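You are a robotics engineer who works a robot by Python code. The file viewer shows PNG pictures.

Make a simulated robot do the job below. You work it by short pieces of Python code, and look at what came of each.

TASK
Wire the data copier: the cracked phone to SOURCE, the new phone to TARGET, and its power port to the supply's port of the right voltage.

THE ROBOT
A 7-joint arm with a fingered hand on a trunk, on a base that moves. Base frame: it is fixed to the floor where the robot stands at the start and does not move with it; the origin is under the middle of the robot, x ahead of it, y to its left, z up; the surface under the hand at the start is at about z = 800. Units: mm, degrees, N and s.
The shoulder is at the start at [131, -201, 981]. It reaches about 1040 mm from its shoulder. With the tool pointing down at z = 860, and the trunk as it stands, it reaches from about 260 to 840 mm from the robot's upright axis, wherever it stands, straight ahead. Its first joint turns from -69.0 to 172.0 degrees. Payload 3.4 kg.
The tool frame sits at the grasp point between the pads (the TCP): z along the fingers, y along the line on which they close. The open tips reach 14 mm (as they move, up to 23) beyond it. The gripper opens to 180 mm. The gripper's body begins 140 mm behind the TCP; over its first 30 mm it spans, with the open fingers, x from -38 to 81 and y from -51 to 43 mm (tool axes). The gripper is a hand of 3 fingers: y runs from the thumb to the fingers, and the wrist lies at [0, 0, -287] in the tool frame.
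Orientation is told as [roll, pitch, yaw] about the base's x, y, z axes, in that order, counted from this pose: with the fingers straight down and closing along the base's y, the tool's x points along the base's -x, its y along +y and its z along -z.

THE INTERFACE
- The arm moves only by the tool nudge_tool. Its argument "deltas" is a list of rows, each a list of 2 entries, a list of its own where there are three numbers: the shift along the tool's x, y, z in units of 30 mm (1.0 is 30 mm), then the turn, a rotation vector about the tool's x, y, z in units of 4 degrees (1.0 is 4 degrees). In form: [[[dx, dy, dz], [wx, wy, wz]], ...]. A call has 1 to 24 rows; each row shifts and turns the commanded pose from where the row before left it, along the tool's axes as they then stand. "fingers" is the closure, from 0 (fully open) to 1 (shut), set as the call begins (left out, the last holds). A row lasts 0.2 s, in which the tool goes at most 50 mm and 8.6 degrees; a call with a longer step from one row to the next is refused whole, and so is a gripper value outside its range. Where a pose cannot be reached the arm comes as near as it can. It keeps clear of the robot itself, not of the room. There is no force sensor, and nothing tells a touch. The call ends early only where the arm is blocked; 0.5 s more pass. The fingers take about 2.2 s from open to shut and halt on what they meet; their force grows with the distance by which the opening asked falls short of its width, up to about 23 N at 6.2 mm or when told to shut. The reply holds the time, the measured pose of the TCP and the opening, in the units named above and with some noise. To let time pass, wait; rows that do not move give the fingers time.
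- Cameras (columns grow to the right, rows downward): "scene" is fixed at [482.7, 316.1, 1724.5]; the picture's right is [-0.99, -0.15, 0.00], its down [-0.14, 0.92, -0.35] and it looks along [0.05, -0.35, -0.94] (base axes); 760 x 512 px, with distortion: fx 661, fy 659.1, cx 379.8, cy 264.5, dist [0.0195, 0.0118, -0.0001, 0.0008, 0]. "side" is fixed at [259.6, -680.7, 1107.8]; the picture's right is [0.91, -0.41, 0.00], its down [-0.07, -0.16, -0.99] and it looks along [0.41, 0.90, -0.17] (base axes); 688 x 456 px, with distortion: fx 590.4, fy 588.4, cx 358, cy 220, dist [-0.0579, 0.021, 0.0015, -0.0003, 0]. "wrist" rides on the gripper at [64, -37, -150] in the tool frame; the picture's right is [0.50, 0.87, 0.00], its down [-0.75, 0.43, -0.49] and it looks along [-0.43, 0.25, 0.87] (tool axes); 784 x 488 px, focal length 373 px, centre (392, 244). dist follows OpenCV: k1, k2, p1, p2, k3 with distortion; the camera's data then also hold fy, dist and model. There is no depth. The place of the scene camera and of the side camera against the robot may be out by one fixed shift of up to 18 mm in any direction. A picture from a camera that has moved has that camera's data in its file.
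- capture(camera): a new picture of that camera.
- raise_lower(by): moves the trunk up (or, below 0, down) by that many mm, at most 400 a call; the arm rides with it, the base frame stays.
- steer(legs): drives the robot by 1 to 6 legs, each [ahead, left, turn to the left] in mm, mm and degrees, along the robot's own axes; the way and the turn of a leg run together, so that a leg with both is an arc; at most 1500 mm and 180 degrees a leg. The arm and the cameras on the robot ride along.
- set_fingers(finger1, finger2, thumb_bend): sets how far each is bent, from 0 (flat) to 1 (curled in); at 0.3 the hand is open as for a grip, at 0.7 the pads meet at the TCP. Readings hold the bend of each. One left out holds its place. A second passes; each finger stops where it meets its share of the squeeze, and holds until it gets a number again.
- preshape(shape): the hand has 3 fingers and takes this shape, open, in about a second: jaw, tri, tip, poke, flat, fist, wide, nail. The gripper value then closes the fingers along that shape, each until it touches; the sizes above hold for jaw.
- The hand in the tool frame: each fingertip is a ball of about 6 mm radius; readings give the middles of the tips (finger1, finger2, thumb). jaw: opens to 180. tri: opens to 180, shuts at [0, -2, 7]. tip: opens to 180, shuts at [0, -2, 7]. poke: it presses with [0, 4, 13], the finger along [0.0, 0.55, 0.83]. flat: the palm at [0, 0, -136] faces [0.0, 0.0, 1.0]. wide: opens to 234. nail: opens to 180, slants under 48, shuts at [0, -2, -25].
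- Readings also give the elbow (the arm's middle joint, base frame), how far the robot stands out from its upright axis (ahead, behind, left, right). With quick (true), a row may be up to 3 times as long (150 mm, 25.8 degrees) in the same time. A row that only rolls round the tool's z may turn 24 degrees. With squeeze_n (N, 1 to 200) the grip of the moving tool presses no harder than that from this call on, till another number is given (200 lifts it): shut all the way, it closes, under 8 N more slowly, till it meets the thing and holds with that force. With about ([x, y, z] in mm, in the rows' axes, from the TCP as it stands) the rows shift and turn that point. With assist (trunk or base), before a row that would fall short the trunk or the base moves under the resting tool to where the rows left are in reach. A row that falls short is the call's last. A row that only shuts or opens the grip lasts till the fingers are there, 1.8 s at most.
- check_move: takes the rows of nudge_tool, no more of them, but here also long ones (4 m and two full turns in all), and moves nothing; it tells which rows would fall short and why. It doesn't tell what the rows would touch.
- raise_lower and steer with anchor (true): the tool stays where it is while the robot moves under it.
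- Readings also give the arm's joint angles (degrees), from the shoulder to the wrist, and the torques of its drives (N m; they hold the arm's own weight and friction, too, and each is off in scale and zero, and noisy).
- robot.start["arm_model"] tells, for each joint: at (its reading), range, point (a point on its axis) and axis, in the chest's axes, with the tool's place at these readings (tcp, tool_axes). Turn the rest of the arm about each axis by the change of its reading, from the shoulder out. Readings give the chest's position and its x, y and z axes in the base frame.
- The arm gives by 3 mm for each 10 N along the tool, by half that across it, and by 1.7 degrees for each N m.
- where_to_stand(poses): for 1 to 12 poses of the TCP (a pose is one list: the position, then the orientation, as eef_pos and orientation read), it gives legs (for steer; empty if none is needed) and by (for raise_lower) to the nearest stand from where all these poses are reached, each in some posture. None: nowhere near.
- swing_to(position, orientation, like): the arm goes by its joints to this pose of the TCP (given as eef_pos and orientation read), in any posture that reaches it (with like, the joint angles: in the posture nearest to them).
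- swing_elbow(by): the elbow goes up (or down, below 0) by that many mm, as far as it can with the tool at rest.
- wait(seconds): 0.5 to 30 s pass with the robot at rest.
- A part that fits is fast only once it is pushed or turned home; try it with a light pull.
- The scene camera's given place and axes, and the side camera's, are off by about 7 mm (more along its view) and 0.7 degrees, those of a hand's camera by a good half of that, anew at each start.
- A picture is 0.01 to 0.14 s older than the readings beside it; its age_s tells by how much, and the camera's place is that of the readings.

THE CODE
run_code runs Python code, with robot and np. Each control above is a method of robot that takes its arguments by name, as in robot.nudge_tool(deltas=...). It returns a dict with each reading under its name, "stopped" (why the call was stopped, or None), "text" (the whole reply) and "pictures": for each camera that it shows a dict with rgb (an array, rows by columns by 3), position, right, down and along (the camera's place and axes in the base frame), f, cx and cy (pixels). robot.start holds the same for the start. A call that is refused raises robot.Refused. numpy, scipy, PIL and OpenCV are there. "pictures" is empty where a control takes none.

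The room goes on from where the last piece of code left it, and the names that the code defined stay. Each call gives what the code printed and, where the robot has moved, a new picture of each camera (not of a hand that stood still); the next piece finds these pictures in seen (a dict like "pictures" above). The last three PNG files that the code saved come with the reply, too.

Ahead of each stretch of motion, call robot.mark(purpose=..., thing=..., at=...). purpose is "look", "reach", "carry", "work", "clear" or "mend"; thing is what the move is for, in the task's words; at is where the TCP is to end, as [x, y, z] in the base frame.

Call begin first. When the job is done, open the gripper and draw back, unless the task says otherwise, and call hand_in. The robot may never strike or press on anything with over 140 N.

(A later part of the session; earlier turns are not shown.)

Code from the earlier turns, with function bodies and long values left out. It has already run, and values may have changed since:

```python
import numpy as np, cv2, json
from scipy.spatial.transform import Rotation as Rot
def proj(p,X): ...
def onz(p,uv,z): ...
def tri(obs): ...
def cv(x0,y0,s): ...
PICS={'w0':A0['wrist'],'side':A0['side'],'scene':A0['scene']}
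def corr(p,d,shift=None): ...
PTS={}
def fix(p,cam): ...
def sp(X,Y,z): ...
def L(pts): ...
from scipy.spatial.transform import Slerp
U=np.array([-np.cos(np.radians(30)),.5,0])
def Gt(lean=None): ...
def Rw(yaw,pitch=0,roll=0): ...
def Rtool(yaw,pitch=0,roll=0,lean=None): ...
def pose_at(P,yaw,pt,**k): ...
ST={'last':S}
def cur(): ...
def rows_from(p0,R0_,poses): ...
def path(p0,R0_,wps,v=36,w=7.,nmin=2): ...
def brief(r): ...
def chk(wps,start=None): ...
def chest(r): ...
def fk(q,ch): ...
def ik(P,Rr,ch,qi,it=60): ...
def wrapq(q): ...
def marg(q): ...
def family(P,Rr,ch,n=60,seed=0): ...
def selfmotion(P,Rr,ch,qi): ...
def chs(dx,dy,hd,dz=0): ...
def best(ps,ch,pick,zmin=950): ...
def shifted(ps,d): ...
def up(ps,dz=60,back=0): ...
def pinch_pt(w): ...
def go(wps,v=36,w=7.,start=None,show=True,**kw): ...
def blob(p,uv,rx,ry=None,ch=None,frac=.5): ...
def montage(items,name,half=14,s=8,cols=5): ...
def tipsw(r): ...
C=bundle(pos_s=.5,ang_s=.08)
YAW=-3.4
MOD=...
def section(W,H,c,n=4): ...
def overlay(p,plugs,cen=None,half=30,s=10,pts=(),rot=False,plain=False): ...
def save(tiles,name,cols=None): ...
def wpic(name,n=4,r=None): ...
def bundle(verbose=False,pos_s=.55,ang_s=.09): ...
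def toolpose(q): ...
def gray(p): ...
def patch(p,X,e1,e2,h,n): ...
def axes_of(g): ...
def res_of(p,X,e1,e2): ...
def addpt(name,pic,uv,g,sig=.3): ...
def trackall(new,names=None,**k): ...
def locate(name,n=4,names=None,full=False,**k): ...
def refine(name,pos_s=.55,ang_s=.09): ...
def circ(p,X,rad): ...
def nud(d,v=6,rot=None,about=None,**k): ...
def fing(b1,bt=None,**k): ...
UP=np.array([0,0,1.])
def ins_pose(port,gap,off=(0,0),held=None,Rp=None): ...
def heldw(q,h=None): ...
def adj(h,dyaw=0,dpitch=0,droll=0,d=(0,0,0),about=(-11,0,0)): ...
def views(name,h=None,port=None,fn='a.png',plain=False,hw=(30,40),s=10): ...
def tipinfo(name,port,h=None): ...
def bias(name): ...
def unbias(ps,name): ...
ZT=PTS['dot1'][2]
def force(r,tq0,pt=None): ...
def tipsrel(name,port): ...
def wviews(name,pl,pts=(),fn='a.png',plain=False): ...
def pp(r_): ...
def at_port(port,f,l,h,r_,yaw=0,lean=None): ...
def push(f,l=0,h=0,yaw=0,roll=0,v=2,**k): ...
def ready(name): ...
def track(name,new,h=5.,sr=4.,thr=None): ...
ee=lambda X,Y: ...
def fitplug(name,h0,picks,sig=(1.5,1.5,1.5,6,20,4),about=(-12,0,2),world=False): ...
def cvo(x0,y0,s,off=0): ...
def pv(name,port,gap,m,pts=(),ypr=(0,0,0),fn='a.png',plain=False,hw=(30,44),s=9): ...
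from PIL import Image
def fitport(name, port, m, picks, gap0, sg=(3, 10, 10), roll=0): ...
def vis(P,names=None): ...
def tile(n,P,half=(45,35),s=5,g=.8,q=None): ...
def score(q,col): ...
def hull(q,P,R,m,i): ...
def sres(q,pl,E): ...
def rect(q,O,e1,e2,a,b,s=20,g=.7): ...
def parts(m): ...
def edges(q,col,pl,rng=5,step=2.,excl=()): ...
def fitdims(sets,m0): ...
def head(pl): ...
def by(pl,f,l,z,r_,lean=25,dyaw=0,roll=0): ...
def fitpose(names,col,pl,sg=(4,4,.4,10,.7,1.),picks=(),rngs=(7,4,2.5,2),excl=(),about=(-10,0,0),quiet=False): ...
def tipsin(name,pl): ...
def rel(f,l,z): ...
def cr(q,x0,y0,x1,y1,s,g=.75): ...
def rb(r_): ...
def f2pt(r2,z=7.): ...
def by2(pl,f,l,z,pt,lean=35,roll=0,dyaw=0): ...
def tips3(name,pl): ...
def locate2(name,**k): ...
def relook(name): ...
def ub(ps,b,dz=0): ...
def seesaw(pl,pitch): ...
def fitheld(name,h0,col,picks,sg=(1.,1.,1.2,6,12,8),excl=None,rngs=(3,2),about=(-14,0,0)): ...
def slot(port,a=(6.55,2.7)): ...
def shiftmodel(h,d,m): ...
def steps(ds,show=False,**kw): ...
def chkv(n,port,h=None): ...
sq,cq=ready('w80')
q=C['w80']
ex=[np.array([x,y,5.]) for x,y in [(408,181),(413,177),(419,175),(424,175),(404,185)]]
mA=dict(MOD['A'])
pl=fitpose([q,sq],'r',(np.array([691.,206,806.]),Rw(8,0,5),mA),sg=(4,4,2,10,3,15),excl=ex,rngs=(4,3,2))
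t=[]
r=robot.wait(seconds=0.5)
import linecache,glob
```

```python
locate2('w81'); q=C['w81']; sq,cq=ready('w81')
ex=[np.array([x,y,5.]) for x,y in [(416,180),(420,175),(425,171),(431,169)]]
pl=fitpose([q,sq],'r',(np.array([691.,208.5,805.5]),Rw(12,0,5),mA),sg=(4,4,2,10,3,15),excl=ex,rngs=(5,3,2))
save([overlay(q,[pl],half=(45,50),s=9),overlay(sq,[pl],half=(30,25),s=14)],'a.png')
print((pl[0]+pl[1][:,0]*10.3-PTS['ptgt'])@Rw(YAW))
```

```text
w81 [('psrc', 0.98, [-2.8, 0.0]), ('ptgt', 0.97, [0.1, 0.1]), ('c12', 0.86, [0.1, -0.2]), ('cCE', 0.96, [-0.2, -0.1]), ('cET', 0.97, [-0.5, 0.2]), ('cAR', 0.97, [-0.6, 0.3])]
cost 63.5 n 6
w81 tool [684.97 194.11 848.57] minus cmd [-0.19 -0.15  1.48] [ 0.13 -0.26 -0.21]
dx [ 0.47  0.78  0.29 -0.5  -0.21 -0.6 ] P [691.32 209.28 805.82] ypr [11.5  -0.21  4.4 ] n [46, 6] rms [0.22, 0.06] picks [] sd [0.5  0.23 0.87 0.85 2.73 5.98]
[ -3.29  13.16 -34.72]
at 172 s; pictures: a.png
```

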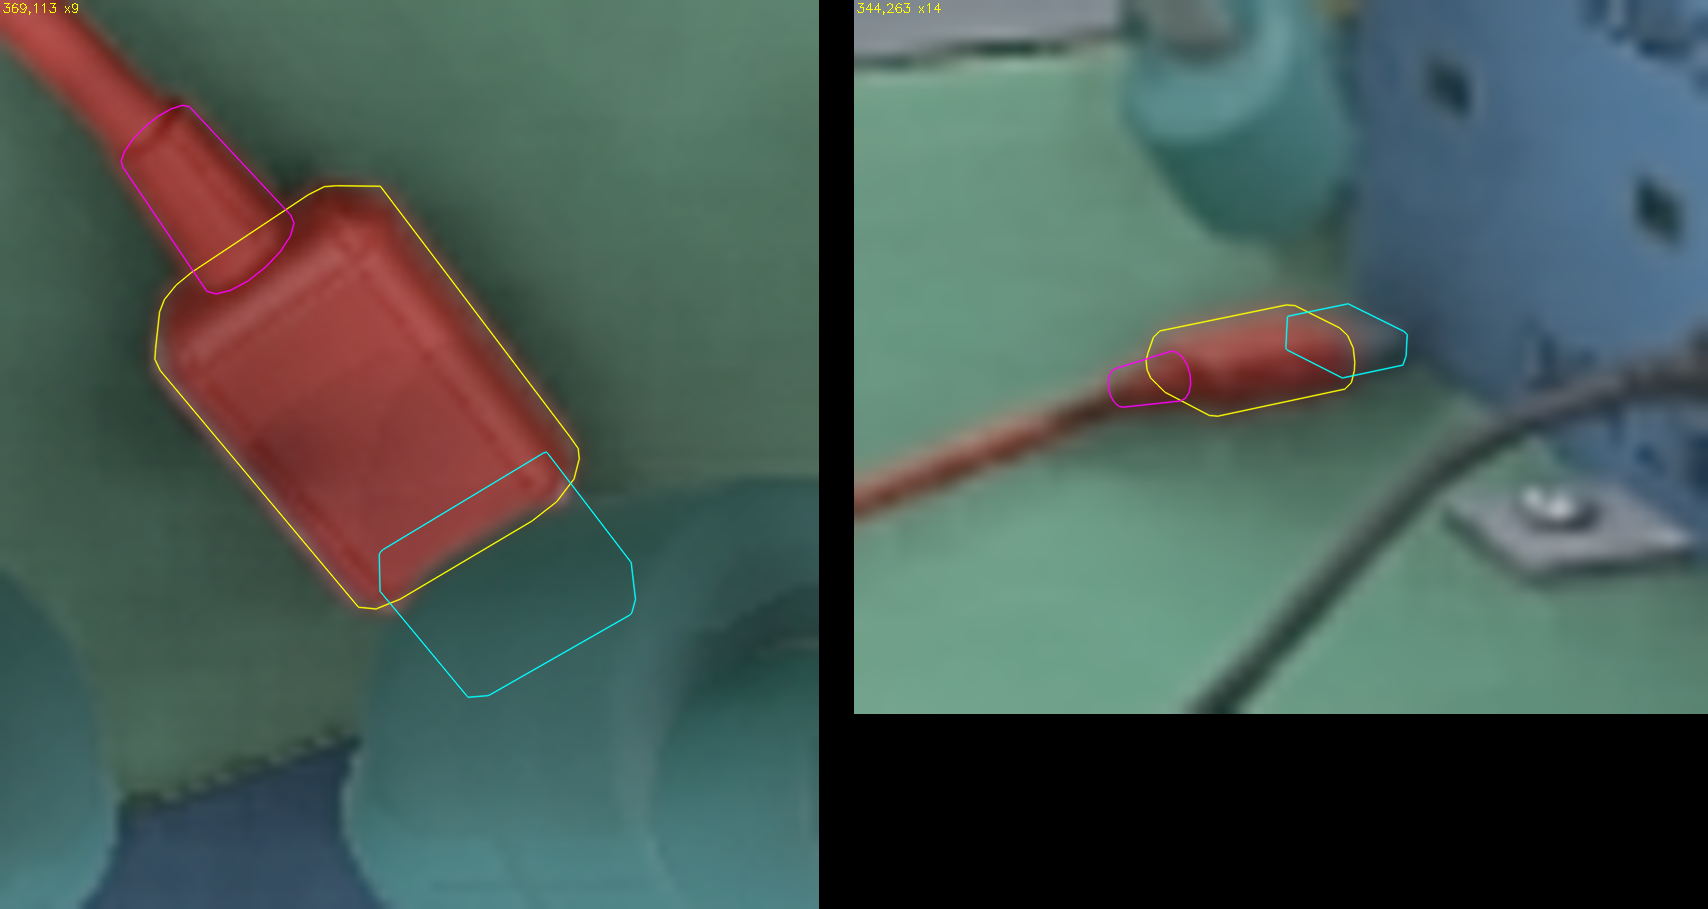

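```python
import re
for i in range(20,125):
    k='code%d'%i
    if k in linecache.cache:
        s=''.join(linecache.cache[k][2])
        m=re.findall(r"(set_fingers\([^)]*\)|fing\([^)]*\))",s); ws=sorted(set(re.findall(r"locate2?\('(w\d+)'",s)))
        for w_ in ws:
            if w_ in PICS and 'tips' in PICS[w_]:
                t=PICS[w_]['tips']; f1=t[0]; th=t[2]
                print(k,m,w_,'f1 r %.1f side %.1f z %.1f | th r %.1f side %.1f z %.1f | d %.1f'%(f1[0]*.866+f1[1]*.5, f1[0]*.5-f1[1]*.866,f1[2],-th[1],th[0],th[2],np.linalg.norm(f1-th)))
        if m and not ws: print(k,m)
```

```text
code24 [] w4 f1 r 19.8 side -0.1 z 6.8 | th r 19.2 side -0.1 z 6.5 | d 33.9
code26 ['fing(b1,bt=None,**k)', 'set_fingers(finger1=b1,thumb_bend=b1 if bt is None else bt,**k)', 'fing(.667)', 'fing(.686)'] w5 f1 r 10.8 side -0.5 z 6.9 | th r 11.0 side 0.1 z 8.0 | d 19.1
code27 [] w6 f1 r 10.8 side -0.5 z 6.9 | th r 11.0 side 0.1 z 8.0 | d 19.1
code32 [] w7 f1 r 10.8 side -0.5 z 6.9 | th r 11.0 side 0.1 z 8.0 | d 19.1
code33 [] w8 f1 r 10.8 side -0.5 z 6.9 | th r 12.4 side -0.3 z 8.0 | d 20.5
code34 [] w9 f1 r 7.4 side 0.2 z 8.1 | th r 10.5 side 0.3 z 6.5 | d 15.4
code36 ['fing(.664)'] w10 f1 r 15.2 side -0.2 z 6.3 | th r 16.1 side -0.4 z 6.8 | d 27.5
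code37 ['fing(.72)'] w11 f1 r 11.6 side -3.8 z 6.8 | th r 8.1 side -0.3 z 7.9 | d 19.2
code38 [] w12 f1 r 13.0 side 0.9 z 8.1 | th r 7.6 side 0.2 z 7.3 | d 17.6
code39 [] w13 f1 r 13.7 side 1.9 z 7.4 | th r 7.6 side 0.8 z 7.3 | d 17.5
code40 [] w14 f1 r 13.8 side 4.1 z 7.8 | th r 8.9 side -0.3 z 8.2 | d 18.8
code41 ['fing(.664)'] w15 f1 r 15.1 side -0.6 z 7.1 | th r 15.3 side 0.2 z 7.3 | d 26.6
code42 ['fing(.70)'] w16 f1 r 6.7 side -1.9 z 7.1 | th r 7.3 side -0.3 z 7.8 | d 13.3
code43 ['fing(.664)'] w17 f1 r 16.0 side 0.5 z 6.3 | th r 14.7 side -0.1 z 7.9 | d 26.5
code44 ['fing(.69)'] w18 f1 r 9.6 side 0.7 z 7.3 | th r 9.0 side 0.0 z 8.3 | d 15.8
code45 [] w19 f1 r 10.6 side -2.7 z 8.6 | th r 11.0 side -0.2 z 8.2 | d 20.3
code46 ['fing(.668)'] w20 f1 r 15.2 side 0.0 z 7.8 | th r 14.8 side 0.1 z 8.6 | d 26.0
code47 ['fing(.72)'] w21 f1 r 13.0 side -5.8 z 7.0 | th r 4.7 side -0.1 z 5.4 | d 18.4
code48 [] w22 f1 r 13.1 side -3.9 z 6.6 | th r 4.7 side -0.1 z 5.4 | d 17.5
code49 [] w23 f1 r 14.3 side -3.5 z 7.5 | th r 3.7 side 0.1 z 6.1 | d 17.5
code50 [] w24 f1 r 16.5 side -2.2 z 8.3 | th r 2.5 side -0.1 z 5.0 | d 18.7
code51 [] w25 f1 r 16.6 side -1.6 z 9.0 | th r 1.5 side 0.8 z 4.7 | d 17.5
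code52 [] w26 f1 r 16.6 side -1.6 z 9.0 | th r 1.5 side 0.8 z 4.7 | d 17.5
code53 ['fing(.656)'] w27 f1 r 18.7 side 0.5 z 7.8 | th r 18.4 side 0.2 z 6.4 | d 31.8
code56 ['fing(.666)'] w28 f1 r 16.0 side -0.1 z 7.4 | th r 16.5 side 0.5 z 6.9 | d 28.0
code57 ['fing(.72,.71)'] w29 f1 r 14.9 side -0.5 z 6.7 | th r 15.4 side 0.0 z 7.0 | d 26.5
code57 ['fing(.72,.71)'] w30 f1 r -6.5 side -6.3 z 0.5 | th r 13.6 side -0.2 z 9.2 | d 20.0
code58 ['fing(.666)'] w31 f1 r 15.6 side -0.7 z 7.1 | th r 15.7 side -0.4 z 8.0 | d 27.7
code59 ['fing(.686)'] w32 f1 r 15.6 side -0.7 z 7.1 | th r 15.2 side -0.1 z 5.4 | d 27.1
code59 ['fing(.686)'] w33 f1 r 11.0 side 1.9 z 6.3 | th r 13.7 side -0.1 z 6.2 | d 20.5
code60 [] w34 f1 r 12.0 side 0.1 z 6.5 | th r 11.2 side 0.1 z 8.0 | d 20.0
code62 ['set_fingers(finger2=.08)'] w35 f1 r 9.3 side -0.4 z 6.1 | th r 12.3 side -0.3 z 6.7 | d 19.1
code63 [] w36 f1 r 9.3 side -0.4 z 6.1 | th r 12.3 side -0.3 z 6.7 | d 19.1
code64 [] w37 f1 r 11.3 side -0.2 z 5.7 | th r 13.0 side -0.1 z 7.2 | d 21.3
code65 [] w38 f1 r 10.2 side 1.9 z 6.0 | th r 13.0 side -0.1 z 7.2 | d 19.3
code66 [] w39 f1 r 10.2 side 1.9 z 6.0 | th r 13.0 side -0.1 z 7.2 | d 19.3
code67 ['fing(.664)'] w40 f1 r 16.0 side 0.8 z 7.1 | th r 14.9 side -0.4 z 6.5 | d 26.6
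code72 [] w41 f1 r 16.0 side 0.8 z 7.1 | th r 14.9 side -0.4 z 6.5 | d 26.6
code73 ['fing(0.686)'] w42 f1 r 11.4 side -0.7 z 8.1 | th r 11.6 side -0.3 z 6.6 | d 20.5
code74 [] w43 f1 r 12.2 side 0.1 z 6.8 | th r 11.6 side -0.3 z 6.6 | d 20.7
code76 ['fing(0.72,0.692)'] w44 f1 r 10.2 side -3.6 z 6.5 | th r 7.9 side 0.0 z 7.9 | d 17.7
code77 [] w45 f1 r 12.0 side 1.8 z 7.0 | th r 9.2 side -0.5 z 7.4 | d 18.1
code79 [] w46 f1 r 11.1 side 1.6 z 6.5 | th r 9.7 side 0.5 z 8.5 | d 17.1
code80 ['fing(0.668)'] w47 f1 r 16.1 side -0.2 z 6.8 | th r 15.2 side -0.2 z 7.0 | d 27.3
code81 ['fing(0.72,0.691)'] w48 f1 r 12.7 side 4.7 z 6.5 | th r 11.3 side 0.8 z 7.4 | d 18.5
code83 [] w49 f1 r 12.5 side 6.2 z 7.1 | th r 11.3 side 0.8 z 7.4 | d 17.9
code90 ['fing(0.648)'] w50 f1 r 20.3 side 2.2 z 7.2 | th r 19.9 side 0.4 z 8.2 | d 33.5
code91 [] w51 f1 r 20.3 side 2.2 z 7.2 | th r 19.9 side 0.4 z 8.2 | d 33.5
code93 [] w52 f1 r 20.3 side 2.2 z 7.2 | th r 19.9 side 0.4 z 8.2 | d 33.5
code95 [] w53 f1 r 19.3 side 0.8 z 7.3 | th r 19.7 side -0.1 z 4.7 | d 33.6
code98 ['set_fingers(finger1=rb(27)'] w54 f1 r 26.2 side 0.1 z 6.6 | th r 17.6 side 0.6 z 6.5 | d 37.7
code99 [] w55 f1 r 26.2 side 0.1 z 6.6 | th r 17.6 side 0.6 z 6.5 | d 37.7
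code100 [] w56 f1 r 26.2 side 0.1 z 6.6 | th r 17.6 side 0.6 z 6.5 | d 37.7
code101 [] w57 f1 r 26.2 side 0.1 z 6.6 | th r 17.6 side 0.6 z 6.5 | d 37.7
code102 ['set_fingers(finger1=rb(18.3)'] w58 f1 r 15.5 side -0.2 z 6.9 | th r 19.1 side 0.0 z 5.3 | d 30.1
code103 [] w58 f1 r 15.5 side -0.2 z 6.9 | th r 19.1 side 0.0 z 5.3 | d 30.1
code104 ['set_fingers(finger1=0.675,thumb_bend=0.675)'] w59 f1 r 15.5 side -1.0 z 7.8 | th r 12.4 side -0.6 z 7.5 | d 25.0
code105 ['set_fingers(finger2=0.2)'] w60 f1 r 11.2 side -0.2 z 5.8 | th r 16.3 side -0.2 z 5.0 | d 24.2
code107 ['set_fingers(finger1=0.674,thumb_bend=0.674,finger2=0.2)'] w61 f1 r 6.3 side -5.0 z 5.8 | th r 16.7 side 0.5 z 6.4 | d 24.3
code109 [] w62 f1 r 14.2 side -0.8 z 7.2 | th r 9.6 side 0.0 z 8.8 | d 21.1
code110 ['set_fingers(finger1=0.625,thumb_bend=0.645,finger2=0.672)'] w63 f1 r 24.9 side 1.0 z 7.7 | th r 20.1 side 0.5 z 7.3 | d 38.4
code111 [] w64 f1 r 24.9 side 1.0 z 7.7 | th r 20.1 side 0.5 z 7.3 | d 38.4
code112 [] w65 f1 r 24.9 side 1.0 z 7.7 | th r 20.1 side 0.5 z 7.3 | d 38.4
code113 ['set_fingers(finger1=0.669,thumb_bend=0.679)'] w66 f1 r 15.6 side -0.1 z 7.0 | th r 12.8 side 0.7 z 6.9 | d 24.3
code114 ['set_fingers(finger2=0.08)'] w67 f1 r 17.2 side 0.2 z 8.6 | th r 12.8 side 0.7 z 6.9 | d 25.6
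code114 ['set_fingers(finger2=0.08)'] w68 f1 r 15.7 side 1.1 z 10.1 | th r 12.8 side 0.7 z 6.9 | d 24.1
code116 [] w69 f1 r 14.5 side -0.1 z 10.6 | th r 14.1 side 0.2 z 9.9 | d 24.7
code118 [] w70 f1 r 17.2 side 2.4 z 6.1 | th r 11.3 side -0.7 z 8.5 | d 24.6
code120 ['set_fingers(finger2=0.0)'] w71 f1 r 17.7 side 2.1 z 7.5 | th r 11.3 side -0.7 z 8.5 | d 25.1
code122 [] w72 f1 r 18.4 side 0.7 z 5.4 | th r 10.9 side -0.1 z 7.5 | d 25.6
code124 [] w73 f1 r 18.4 side 0.7 z 5.4 | th r 10.9 side -0.1 z 7.5 | d 25.6
at 172 s; pictures: none, as the robot has not moved
```

```python
g=fitpose([q],'r',(np.r_[pl[0][:2],ZT+4.],Rw(11.5,0,0),mA),sg=(4,4,.2,10,.5,2),excl=ex,rngs=(3,2))
b=bias('w81'); b=(np.array([0.5,0.2,-1.3]),np.eye(3))
P,R=ST['cmd']; tgt=ub(by(g,-15,0,9.3,15,lean=27),b); sl=Slerp([0,1],Rot.from_matrix([R,tgt[1]]))
R1=Rtool(-8,lean=21); w1=(g[0]+Rw(11.5)@[-16,-4,0]+UP*26-R1@pp(15),R1)
wps=[w1,ub(by(g,-15,0,18,15,lean=27),b),tgt]
f2=np.array([-118.9,68.3,-16.1])
print([ (p_+R_@f2).round(0).tolist() for p_,R_ in path(P,R,wps,9,5.5)])
# where it is to be laid
g2=(np.array([634.,280,ZT+4]),Rw(52),mA)
chk(wps+[by(g2,-15,0,9.5,15,lean=27),by(g2,-15,0,9.5,15,lean=12)],ST['cmd'])
Image.fromarray(cr(cq,40,380,520,512,3)).save('a.png')
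print([onz(cq,uv,801.).round() for uv in [(200,510),(300,510),(195,500),(212,443)]])
```

```text
dx [ 0.39 -0.23 -0.01  0.05  0.02  0.06] P [691.74 209.14 804.99] ypr [11.55  0.02  0.06] n [46] rms [0.21] picks [] sd [0.28 0.11 0.2  0.64 0.5  1.94]
[[804.0, 142.0, 892.0], [804.0, 151.0, 895.0], [804.0, 163.0, 899.0], [803.0, 175.0, 902.0], [802.0, 186.0, 905.0], [801.0, 198.0, 905.0], [799.0, 209.0, 906.0], [797.0, 220.0, 906.0], [794.0, 230.0, 904.0], [793.0, 230.0, 899.0], [793.0, 230.0, 895.0]]
every row is in reach
fingertips at the last pose, as now bent (base frame): [[614.0, 276.0, 812.0], [709.0, 376.0, 865.0], [634.0, 262.0, 812.0]]
[array([711., 342., 801.]), array([584., 321., 801.]), array([720., 332., 801.]), array([717., 259., 801.])]
at 172 s; pictures: scene, wrist, side, a.png
```

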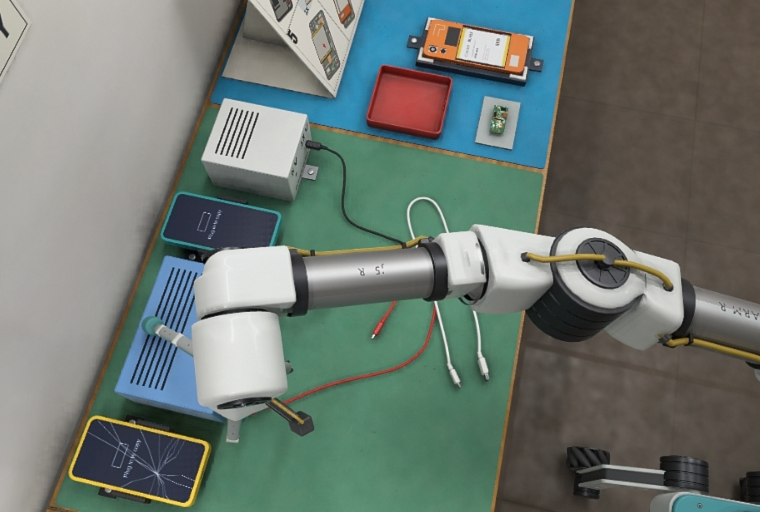

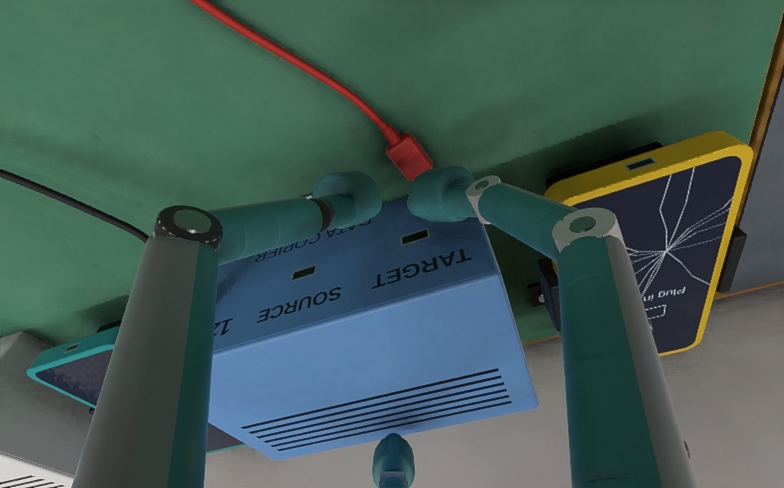

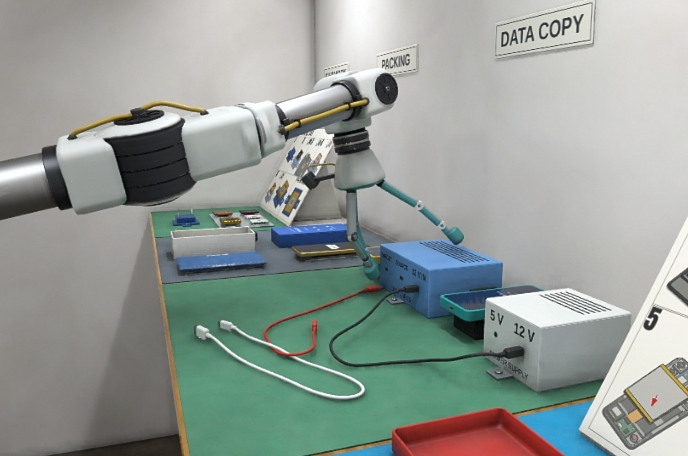

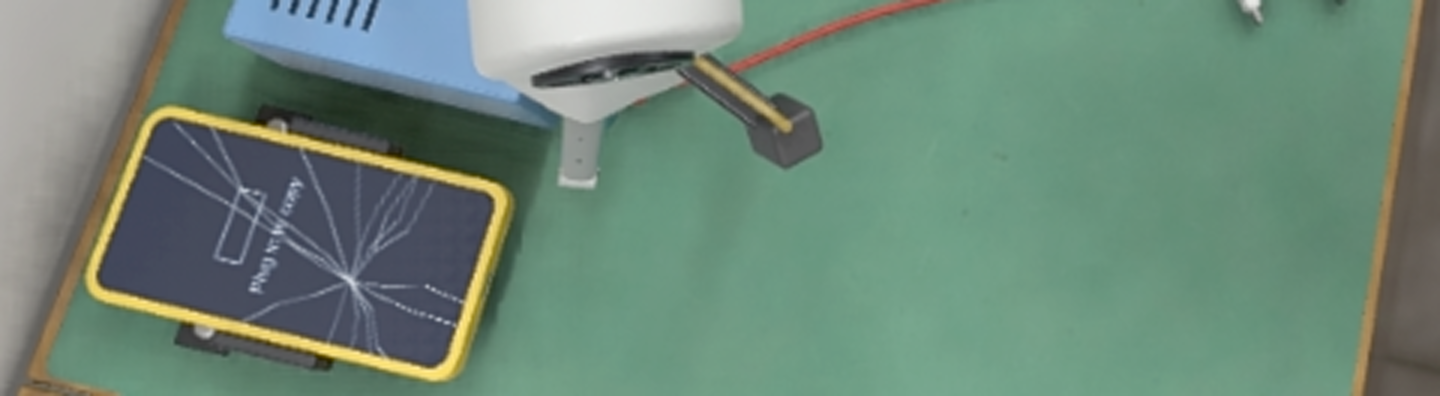

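```python
print([onz(sq,uv,z).round() for uv,z in [((297,255),803.),((345,250),803.),((292,247),812.),((180,270),802.),((265,263),802.),((275,245),802),((160,284),801.)]])
Image.fromarray(cr(sq,150,200,420,300,6)).save('a.png')
```

```text
[array([645., 512., 803.]), array([760., 515., 803.]), array([648., 555., 812.]), array([395., 485., 802.]), array([564., 473., 802.]), array([631., 635., 802.]), array([348., 400., 801.])]
at 172 s; pictures: a.png
```

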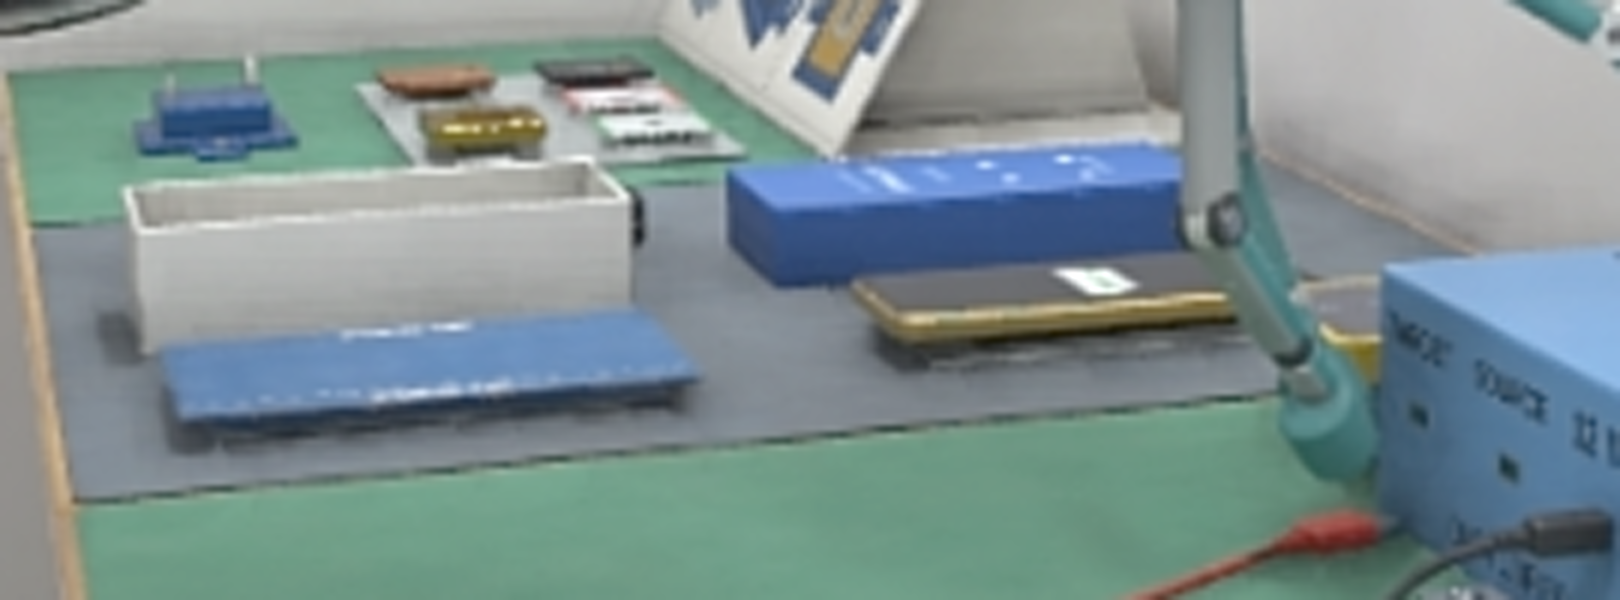

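```python
robot.mark(purpose='mend',thing='red data cable, big plug that slipped onto the mat',at=tgt[0].tolist())
r=fing(0.645,0.645)
r=go(wps,v=9,w=5.5); tq0=np.array(r['joint torques'])
locate2('w82'); q=C['w82']; sq,cq=ready('w82')
g=fitpose([q],'r',g,sg=(3,3,.2,5,.5,2),excl=[np.array([350,197,22]),np.array([440,197,22])],rngs=(4,3,2))
T=tips3('w82',g)
save([overlay(q,[g],half=(55,45),s=8,pts=T,cen=(398,205)),overlay(sq,[g],half=(30,30),s=12,pts=T)],'a.png')
```

```text
bend [0.64, 0.0, 0.64] tips [[16.6, 9.6, 7.1], [-0.1, -20.4, 7.0]] centres 34.34 tq [29.74, 0.11, 5.45, -0.04, 0.57, -0.09, 0.0] None
rows 11 err [ 0.71 -2.12  1.58] [0.32 0.04 0.01]
{'stopped': None, 'clock': 175.7, 'eef_pos': [681.6, 204.9, 820.4], 'orientation': [14.6, -23.0, -21.5], 'bend': [0.64, 0.0, 0.64], 'fingertips': [[16.6, 9.6, 7.1], [-118.9, 68.3, -16.1], [-0.1, -20.4, 7.0]], 'joint angles': [117.2, 26.0, -80.8, 63.0, -102.7, 77.7, 145.9], 'joint torques': [27.51, 0.18, 9.17, -0.09, 0.38, -0.33, -0.06], 'elbow': [291.7, -56.1, 1022.9]}
w82 [('psrc', 0.99, [-2.9, -0.5]), ('ptgt', 0.99, [-0.6, -0.5]), ('c12', 0.99, [0.1, -0.8]), ('cET', 0.98, [-0.6, -0.6]), ('cAR', 0.98, [-0.7, -0.6])]
cost 67.2 n 5
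w82 tool [679.6  206.06 821.64] minus cmd [-1.29 -0.97  2.82] [0.21 0.04 0.03]
dx [ 0.02  0.13 -0.06  0.04  0.02  0.  ] P [691.73 209.28 804.92] ypr [11.59  0.04  0.06] n [45] rms [0.37] picks [] sd [0.37 0.11 0.21 0.71 0.49 1.74]
f1,f2,thumb (fwd,left,over mat) [[-17.8, 15.9, 10.0], [102.3, -1.3, 97.2], [-18.4, -18.4, 9.7]]
at 176 s; pictures: scene, wrist, side, a.png
```

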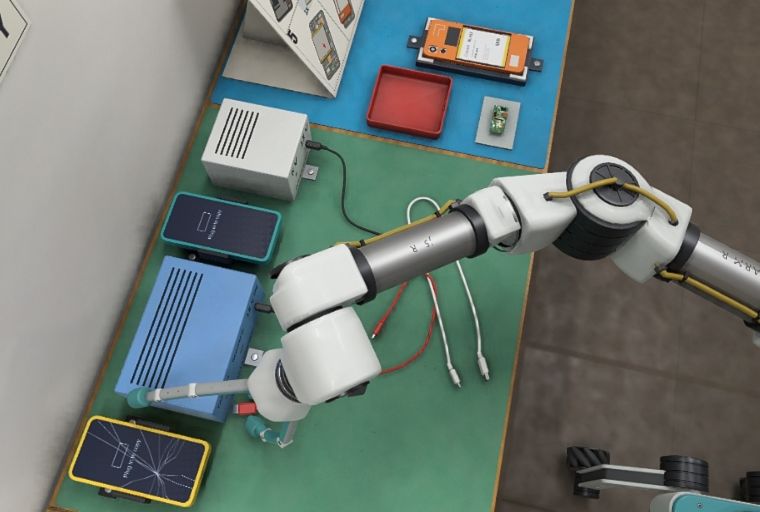

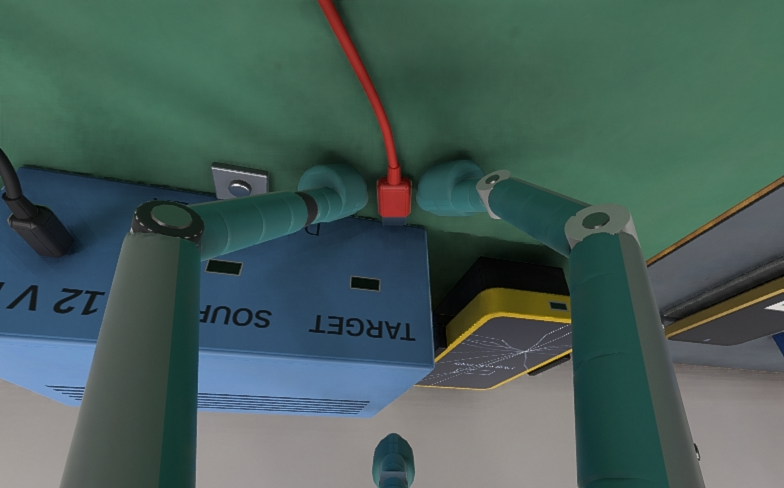

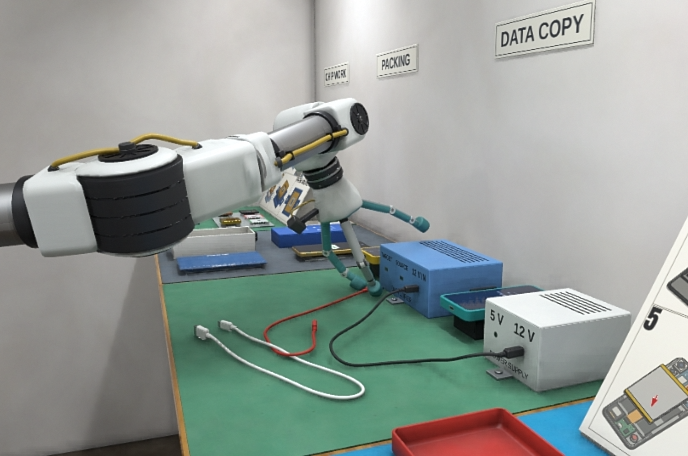

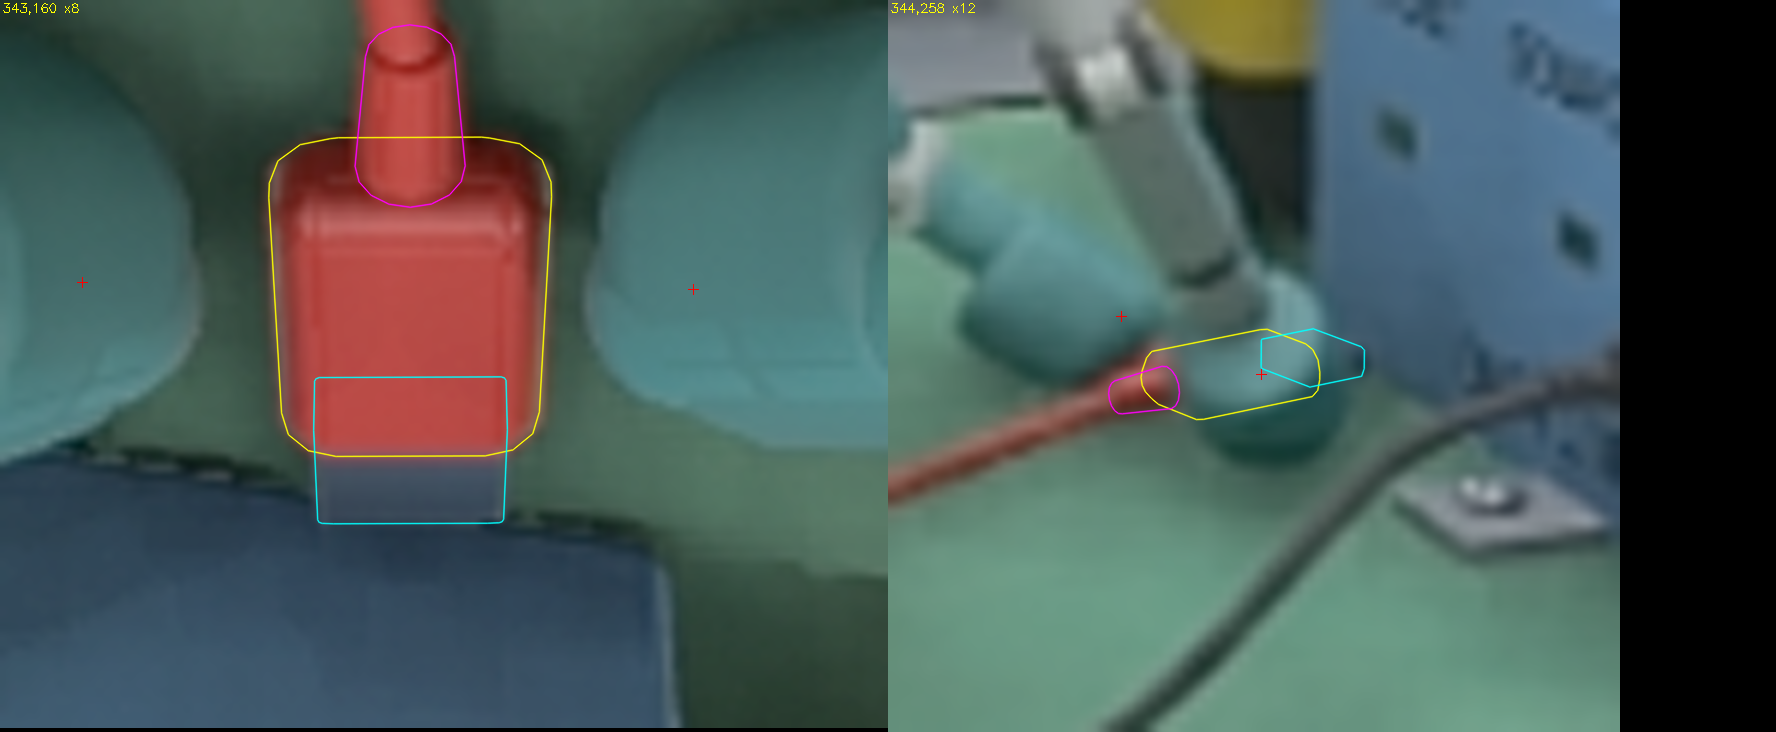

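```python
for n in ['w4','w5','w28','w29','w30','w31','w32','w33','w56','w57','w58','w59','w60','w61','w64','w65','w66','w82']:
    if n in C:
        P,R=toolpose(C[n]); T=P+PICS[n]['tips']@R.T; c=PICS[n]['cmd']
        print(n,'lean %.1f'%np.degrees(np.arcsin((R@U)[2])),'heights',(T[:,2]-ZT).round(1),'bias z %.1f'%(P-c[0])[2])
save([cr(sq,335,255,400,305,14,1),cr(cq,225,385,300,455,10,1)],'a.png')
```

```text
w4 lean 35.4 heights [ 7.3 79.2  7.8] bias z 3.3
w5 lean 35.2 heights [ 9.6 78.4  8.3] bias z 1.4
w28 lean 35.1 heights [ 8.  78.8  8.1] bias z 2.5
w29 lean 35.0 heights [ 8.  77.7  7.5] bias z 2.6
w30 lean 35.0 heights [21.5 77.   5.7] bias z 1.9
w31 lean 35.1 heights [23.2 93.4 22.3] bias z 2.1
w32 lean 34.8 heights [ 7.  76.7  8.3] bias z 0.7
w33 lean 34.8 heights [ 7.7 76.7  8. ] bias z 0.7
w56 lean 34.9 heights [ 8.  16.7  8. ] bias z 1.3
w57 lean 35.0 heights [ 7.6 16.4  7.6] bias z 1.0
w58 lean 35.0 heights [ 8.7 16.1  9.2] bias z 3.7
w59 lean 34.9 heights [ 7.5 15.8  8.5] bias z 2.6
w60 lean 34.9 heights [ 8.7 59.2  8. ] bias z 1.4
w61 lean 34.9 heights [13.2 79.1  7.1] bias z 2.1
w64 lean 10.0 heights [12.4 16.7 13.4] bias z 2.5
w65 lean 10.1 heights [ 7.2 12.   8.2] bias z 2.8
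w66 lean 10.1 heights [ 8.8 11.6  9.1] bias z 2.7
w82 lean 27.0 heights [10.  97.2  9.7] bias z 2.8
at 176 s; pictures: a.png
```

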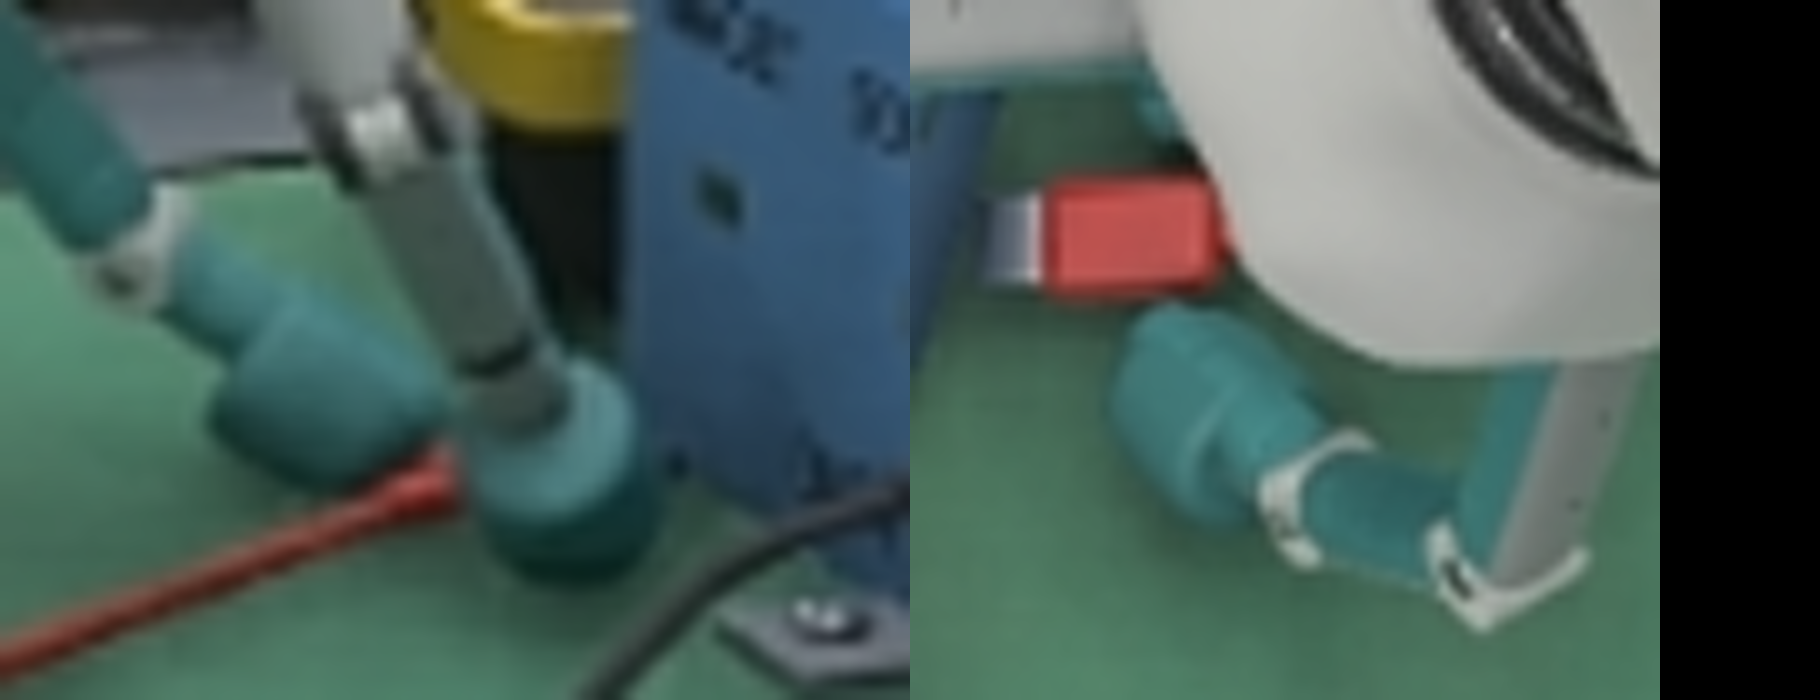

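```python
B=Rw(head(g))
r=nud(B@[0,1.2,-2.3],v=2,show=False); print(force(r,tq0))
r=fing(0.674,0.672)
locate2('w83'); q=C['w83']; sq,cq=ready('w83')
EXF=[np.array([362,197,24]),np.array([430,197,24])]
g=fitpose([q],'r',g,sg=(3,3,.3,8,1,3),excl=EXF,rngs=(4,3,2))
T=tips3('w83',g)
save([overlay(q,[g],half=(55,45),s=8,pts=T,cen=(398,205)),overlay(sq,[g],half=(30,30),s=12,pts=T),overlay(cq,[g],half=(25,25),s=12,pts=T)],'a.png')
```

```text
rows 3 err [ 0.05 -1.4   2.38] [ 0.16 -0.11 -0.13]
[-0.67  1.51 -2.69]
bend [0.7, 0.0, 0.64] tips [[8.1, 2.8, 5.7], [-0.1, -20.4, 7.0]] centres 24.64 tq [26.17, 0.27, 8.08, -0.37, 0.25, -0.32, -0.01] None
w83 [('psrc', 0.99, [-2.2, 1.2]), ('ptgt', 1.0, [0.1, 1.2]), ('c12', 0.99, [0.7, 0.9]), ('cET', 0.98, [-0.0, 1.2]), ('cAR', 0.99, [-0.2, 1.2])]
cost 66.7 n 5
w83 tool [678.87 207.87 819.27] minus cmd [-1.78 -0.33  2.75] [ 0.14  0.08 -0.15]
numpy/_core/_methods.py:222: RuntimeWarning: Degrees of freedom <= 0 for slice
  ret = _var(a, axis=axis, dtype=dtype, out=out, ddof=ddof,
numpy/_core/_methods.py:180: RuntimeWarning: invalid value encountered in divide
  arrmean = um.true_divide(arrmean, div, out=arrmean,
numpy/_core/_methods.py:214: RuntimeWarning: invalid value encountered in scalar divide
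  ret = ret.dtype.type(ret / rcount)
dx [0. 0. 0. 0. 0. 0.] P [691.73 209.28 804.92] ypr [11.59  0.04  0.06] n [0] rms [nan] picks [] sd [3.  3.  0.3 8.  1.  3. ]
f1,f2,thumb (fwd,left,over mat) [[-15.3, 7.7, 10.7], [102.1, 0.3, 94.8], [-18.8, -16.5, 7.4]]
at 178 s; pictures: scene, wrist, side
```

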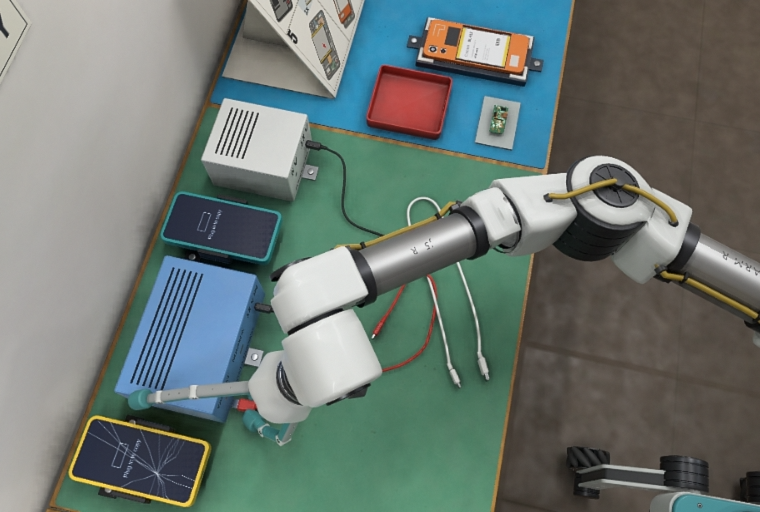

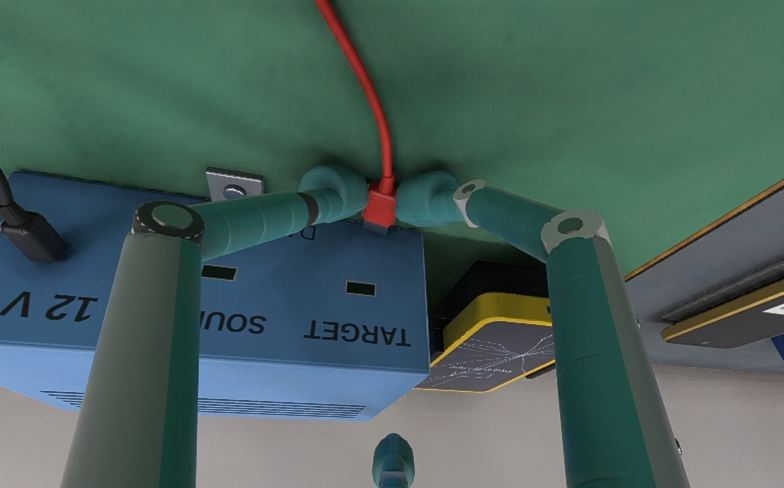

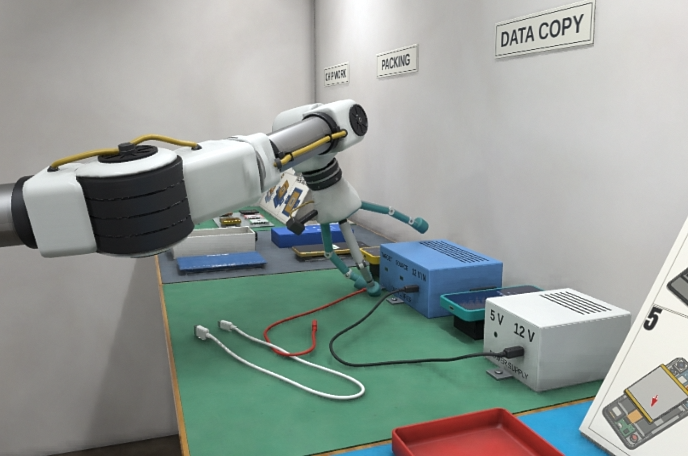

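```python
b=bias('w83'); b=(np.array([1.2,0.6,-2.3]),np.eye(3))
def pz(x,y,z,yaw,lean,r_=14.5): return ub(pose_at([x,y,ZT+z],yaw,pp(r_),lean=lean),b)
wps=[pz(669,208,11.2,14,27),pz(660,218,11.2,21,25),pz(643,243,11,37,18.5),pz(624,267,10.6,52,12)]
P,R=ST['cmd']
print([ (p_+R_@f2).round(0).tolist() for p_,R_ in path(P,R,wps,9,4.5)])
robot.mark(purpose='mend',thing='red data cable, big plug: slide it into the clear',at=wps[-1][0].tolist())
r=go(wps,v=9,w=4.5); tq0=np.array(r['joint torques'])
locate2('w84'); q=C['w84']; sq,cq=ready('w84')
g=(np.array([634.,280,ZT+4.5]),Rw(52),mA)
T=tips3('w84',g)
save([overlay(q,[g],half=(55,45),s=8,pts=T,cen=(398,205)),overlay(sq,[g],half=(22,30),s=12,pts=T),overlay(cq,[g],half=(20,25),s=12,pts=T)],'a.png')
```

```text
[[790.0, 233.0, 895.0], [784.0, 239.0, 896.0], [777.0, 254.0, 893.0], [771.0, 270.0, 890.0], [765.0, 285.0, 887.0], [758.0, 300.0, 883.0], [751.0, 316.0, 879.0], [742.0, 330.0, 875.0], [733.0, 345.0, 871.0], [722.0, 360.0, 867.0], [714.0, 370.0, 864.0], [709.0, 375.0, 862.0]]
rows 12 err [-0.34  0.79  2.75] [ 0.08 -0.11 -0.24]
{'stopped': None, 'clock': 181.1, 'eef_pos': [628.3, 272.8, 820.6], 'orientation': [6.1, -10.5, 21.2], 'bend': [0.69, 0.0, 0.66], 'fingertips': [[8.8, 4.5, 5.8], [-118.9, 68.3, -16.1], [0.1, -18.7, 8.8]], 'joint angles': [117.7, 14.8, -79.1, 46.8, -90.7, 91.1, 100.5], 'joint torques': [28.93, -0.68, 6.94, 0.22, 0.72, -0.01, -0.01], 'elbow': [307.1, 15.8, 1028.1]}
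w84 [('ptgt', 0.99, [-0.0, 0.2]), ('cDA', 0.98, [0.9, 0.4]), ('cAR', 0.91, [0.8, 0.3])]
cost 24.7 n 3
w84 tool [626.47 272.2  820.43] minus cmd [-2.18  0.2   2.58] [ 0.01 -0.1  -0.21]
f1,f2,thumb (fwd,left,over mat) [[-14.8, 9.4, 12.6], [119.9, 0.4, 63.8], [-18.2, -15.0, 8.9]]
at 181 s; pictures: scene, wrist, side
```

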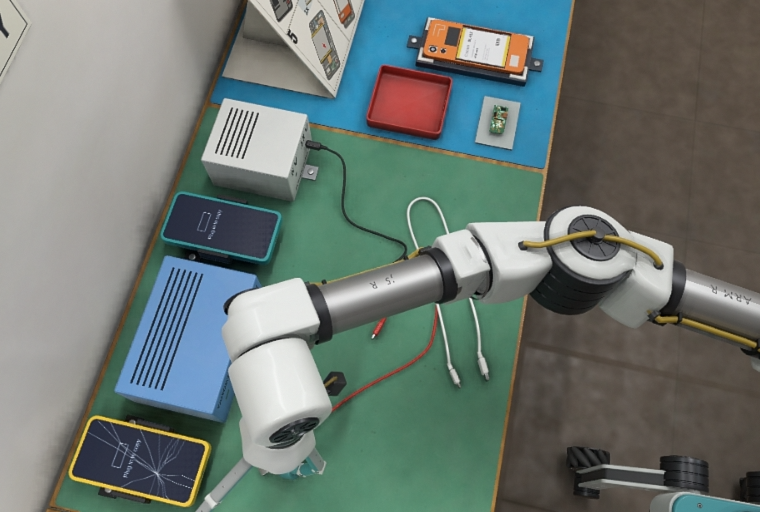

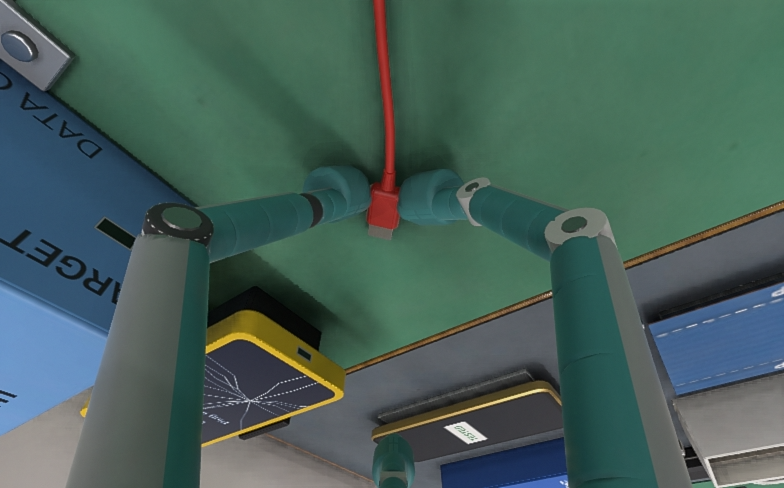

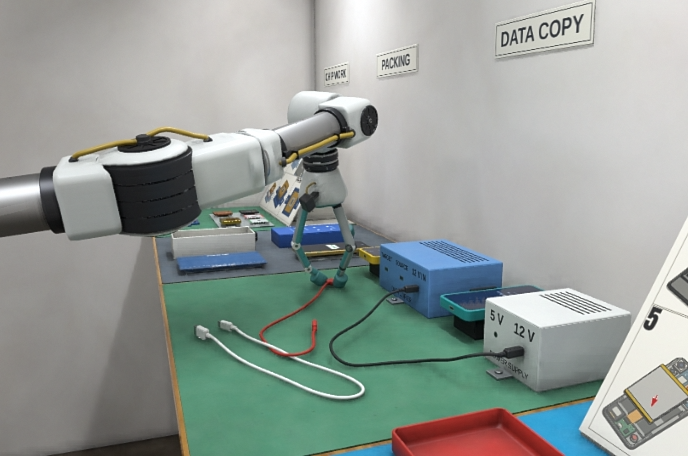

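```python
def row(tiles,name='a.png'):
    h=max(t.shape[0] for t in tiles); im=np.hstack([cv2.copyMakeBorder(t,0,h-t.shape[0],0,4,cv2.BORDER_CONSTANT) for t in tiles])
    assert im.shape[1]<=2000,im.shape; Image.fromarray(im).save(name)
g=(np.array([636.,278,ZT+4.5]),Rw(45,4,0),mA)
g=fitpose([q],'r',g,sg=(3,3,.8,8,4,5),excl=[np.array([350,197,22]),np.array([420,197,23])],rngs=(5,3,2))
T=tips3('w84',g)
row([overlay(q,[g],half=(42,45),s=10,pts=T,cen=(388,205)),overlay(q,[g],half=(30,45),s=10,plain=True,cen=(385,205)),overlay(sq,[g],half=(20,30),s=12,pts=T)])
```

```text
dx [ 1.08 -1.16 -0.15 -0.25  0.32  0.02] P [637.61 277.91 805.29] ypr [44.75  4.32  0.02] n [22] rms [0.78] picks [] sd [0.64 0.25 0.78 1.57 2.88 4.32]
f1,f2,thumb (fwd,left,over mat) [[-17.0, 11.5, 12.6], [117.8, 19.6, 63.8], [-17.3, -13.1, 8.9]]
at 181 s; pictures: a.png
```

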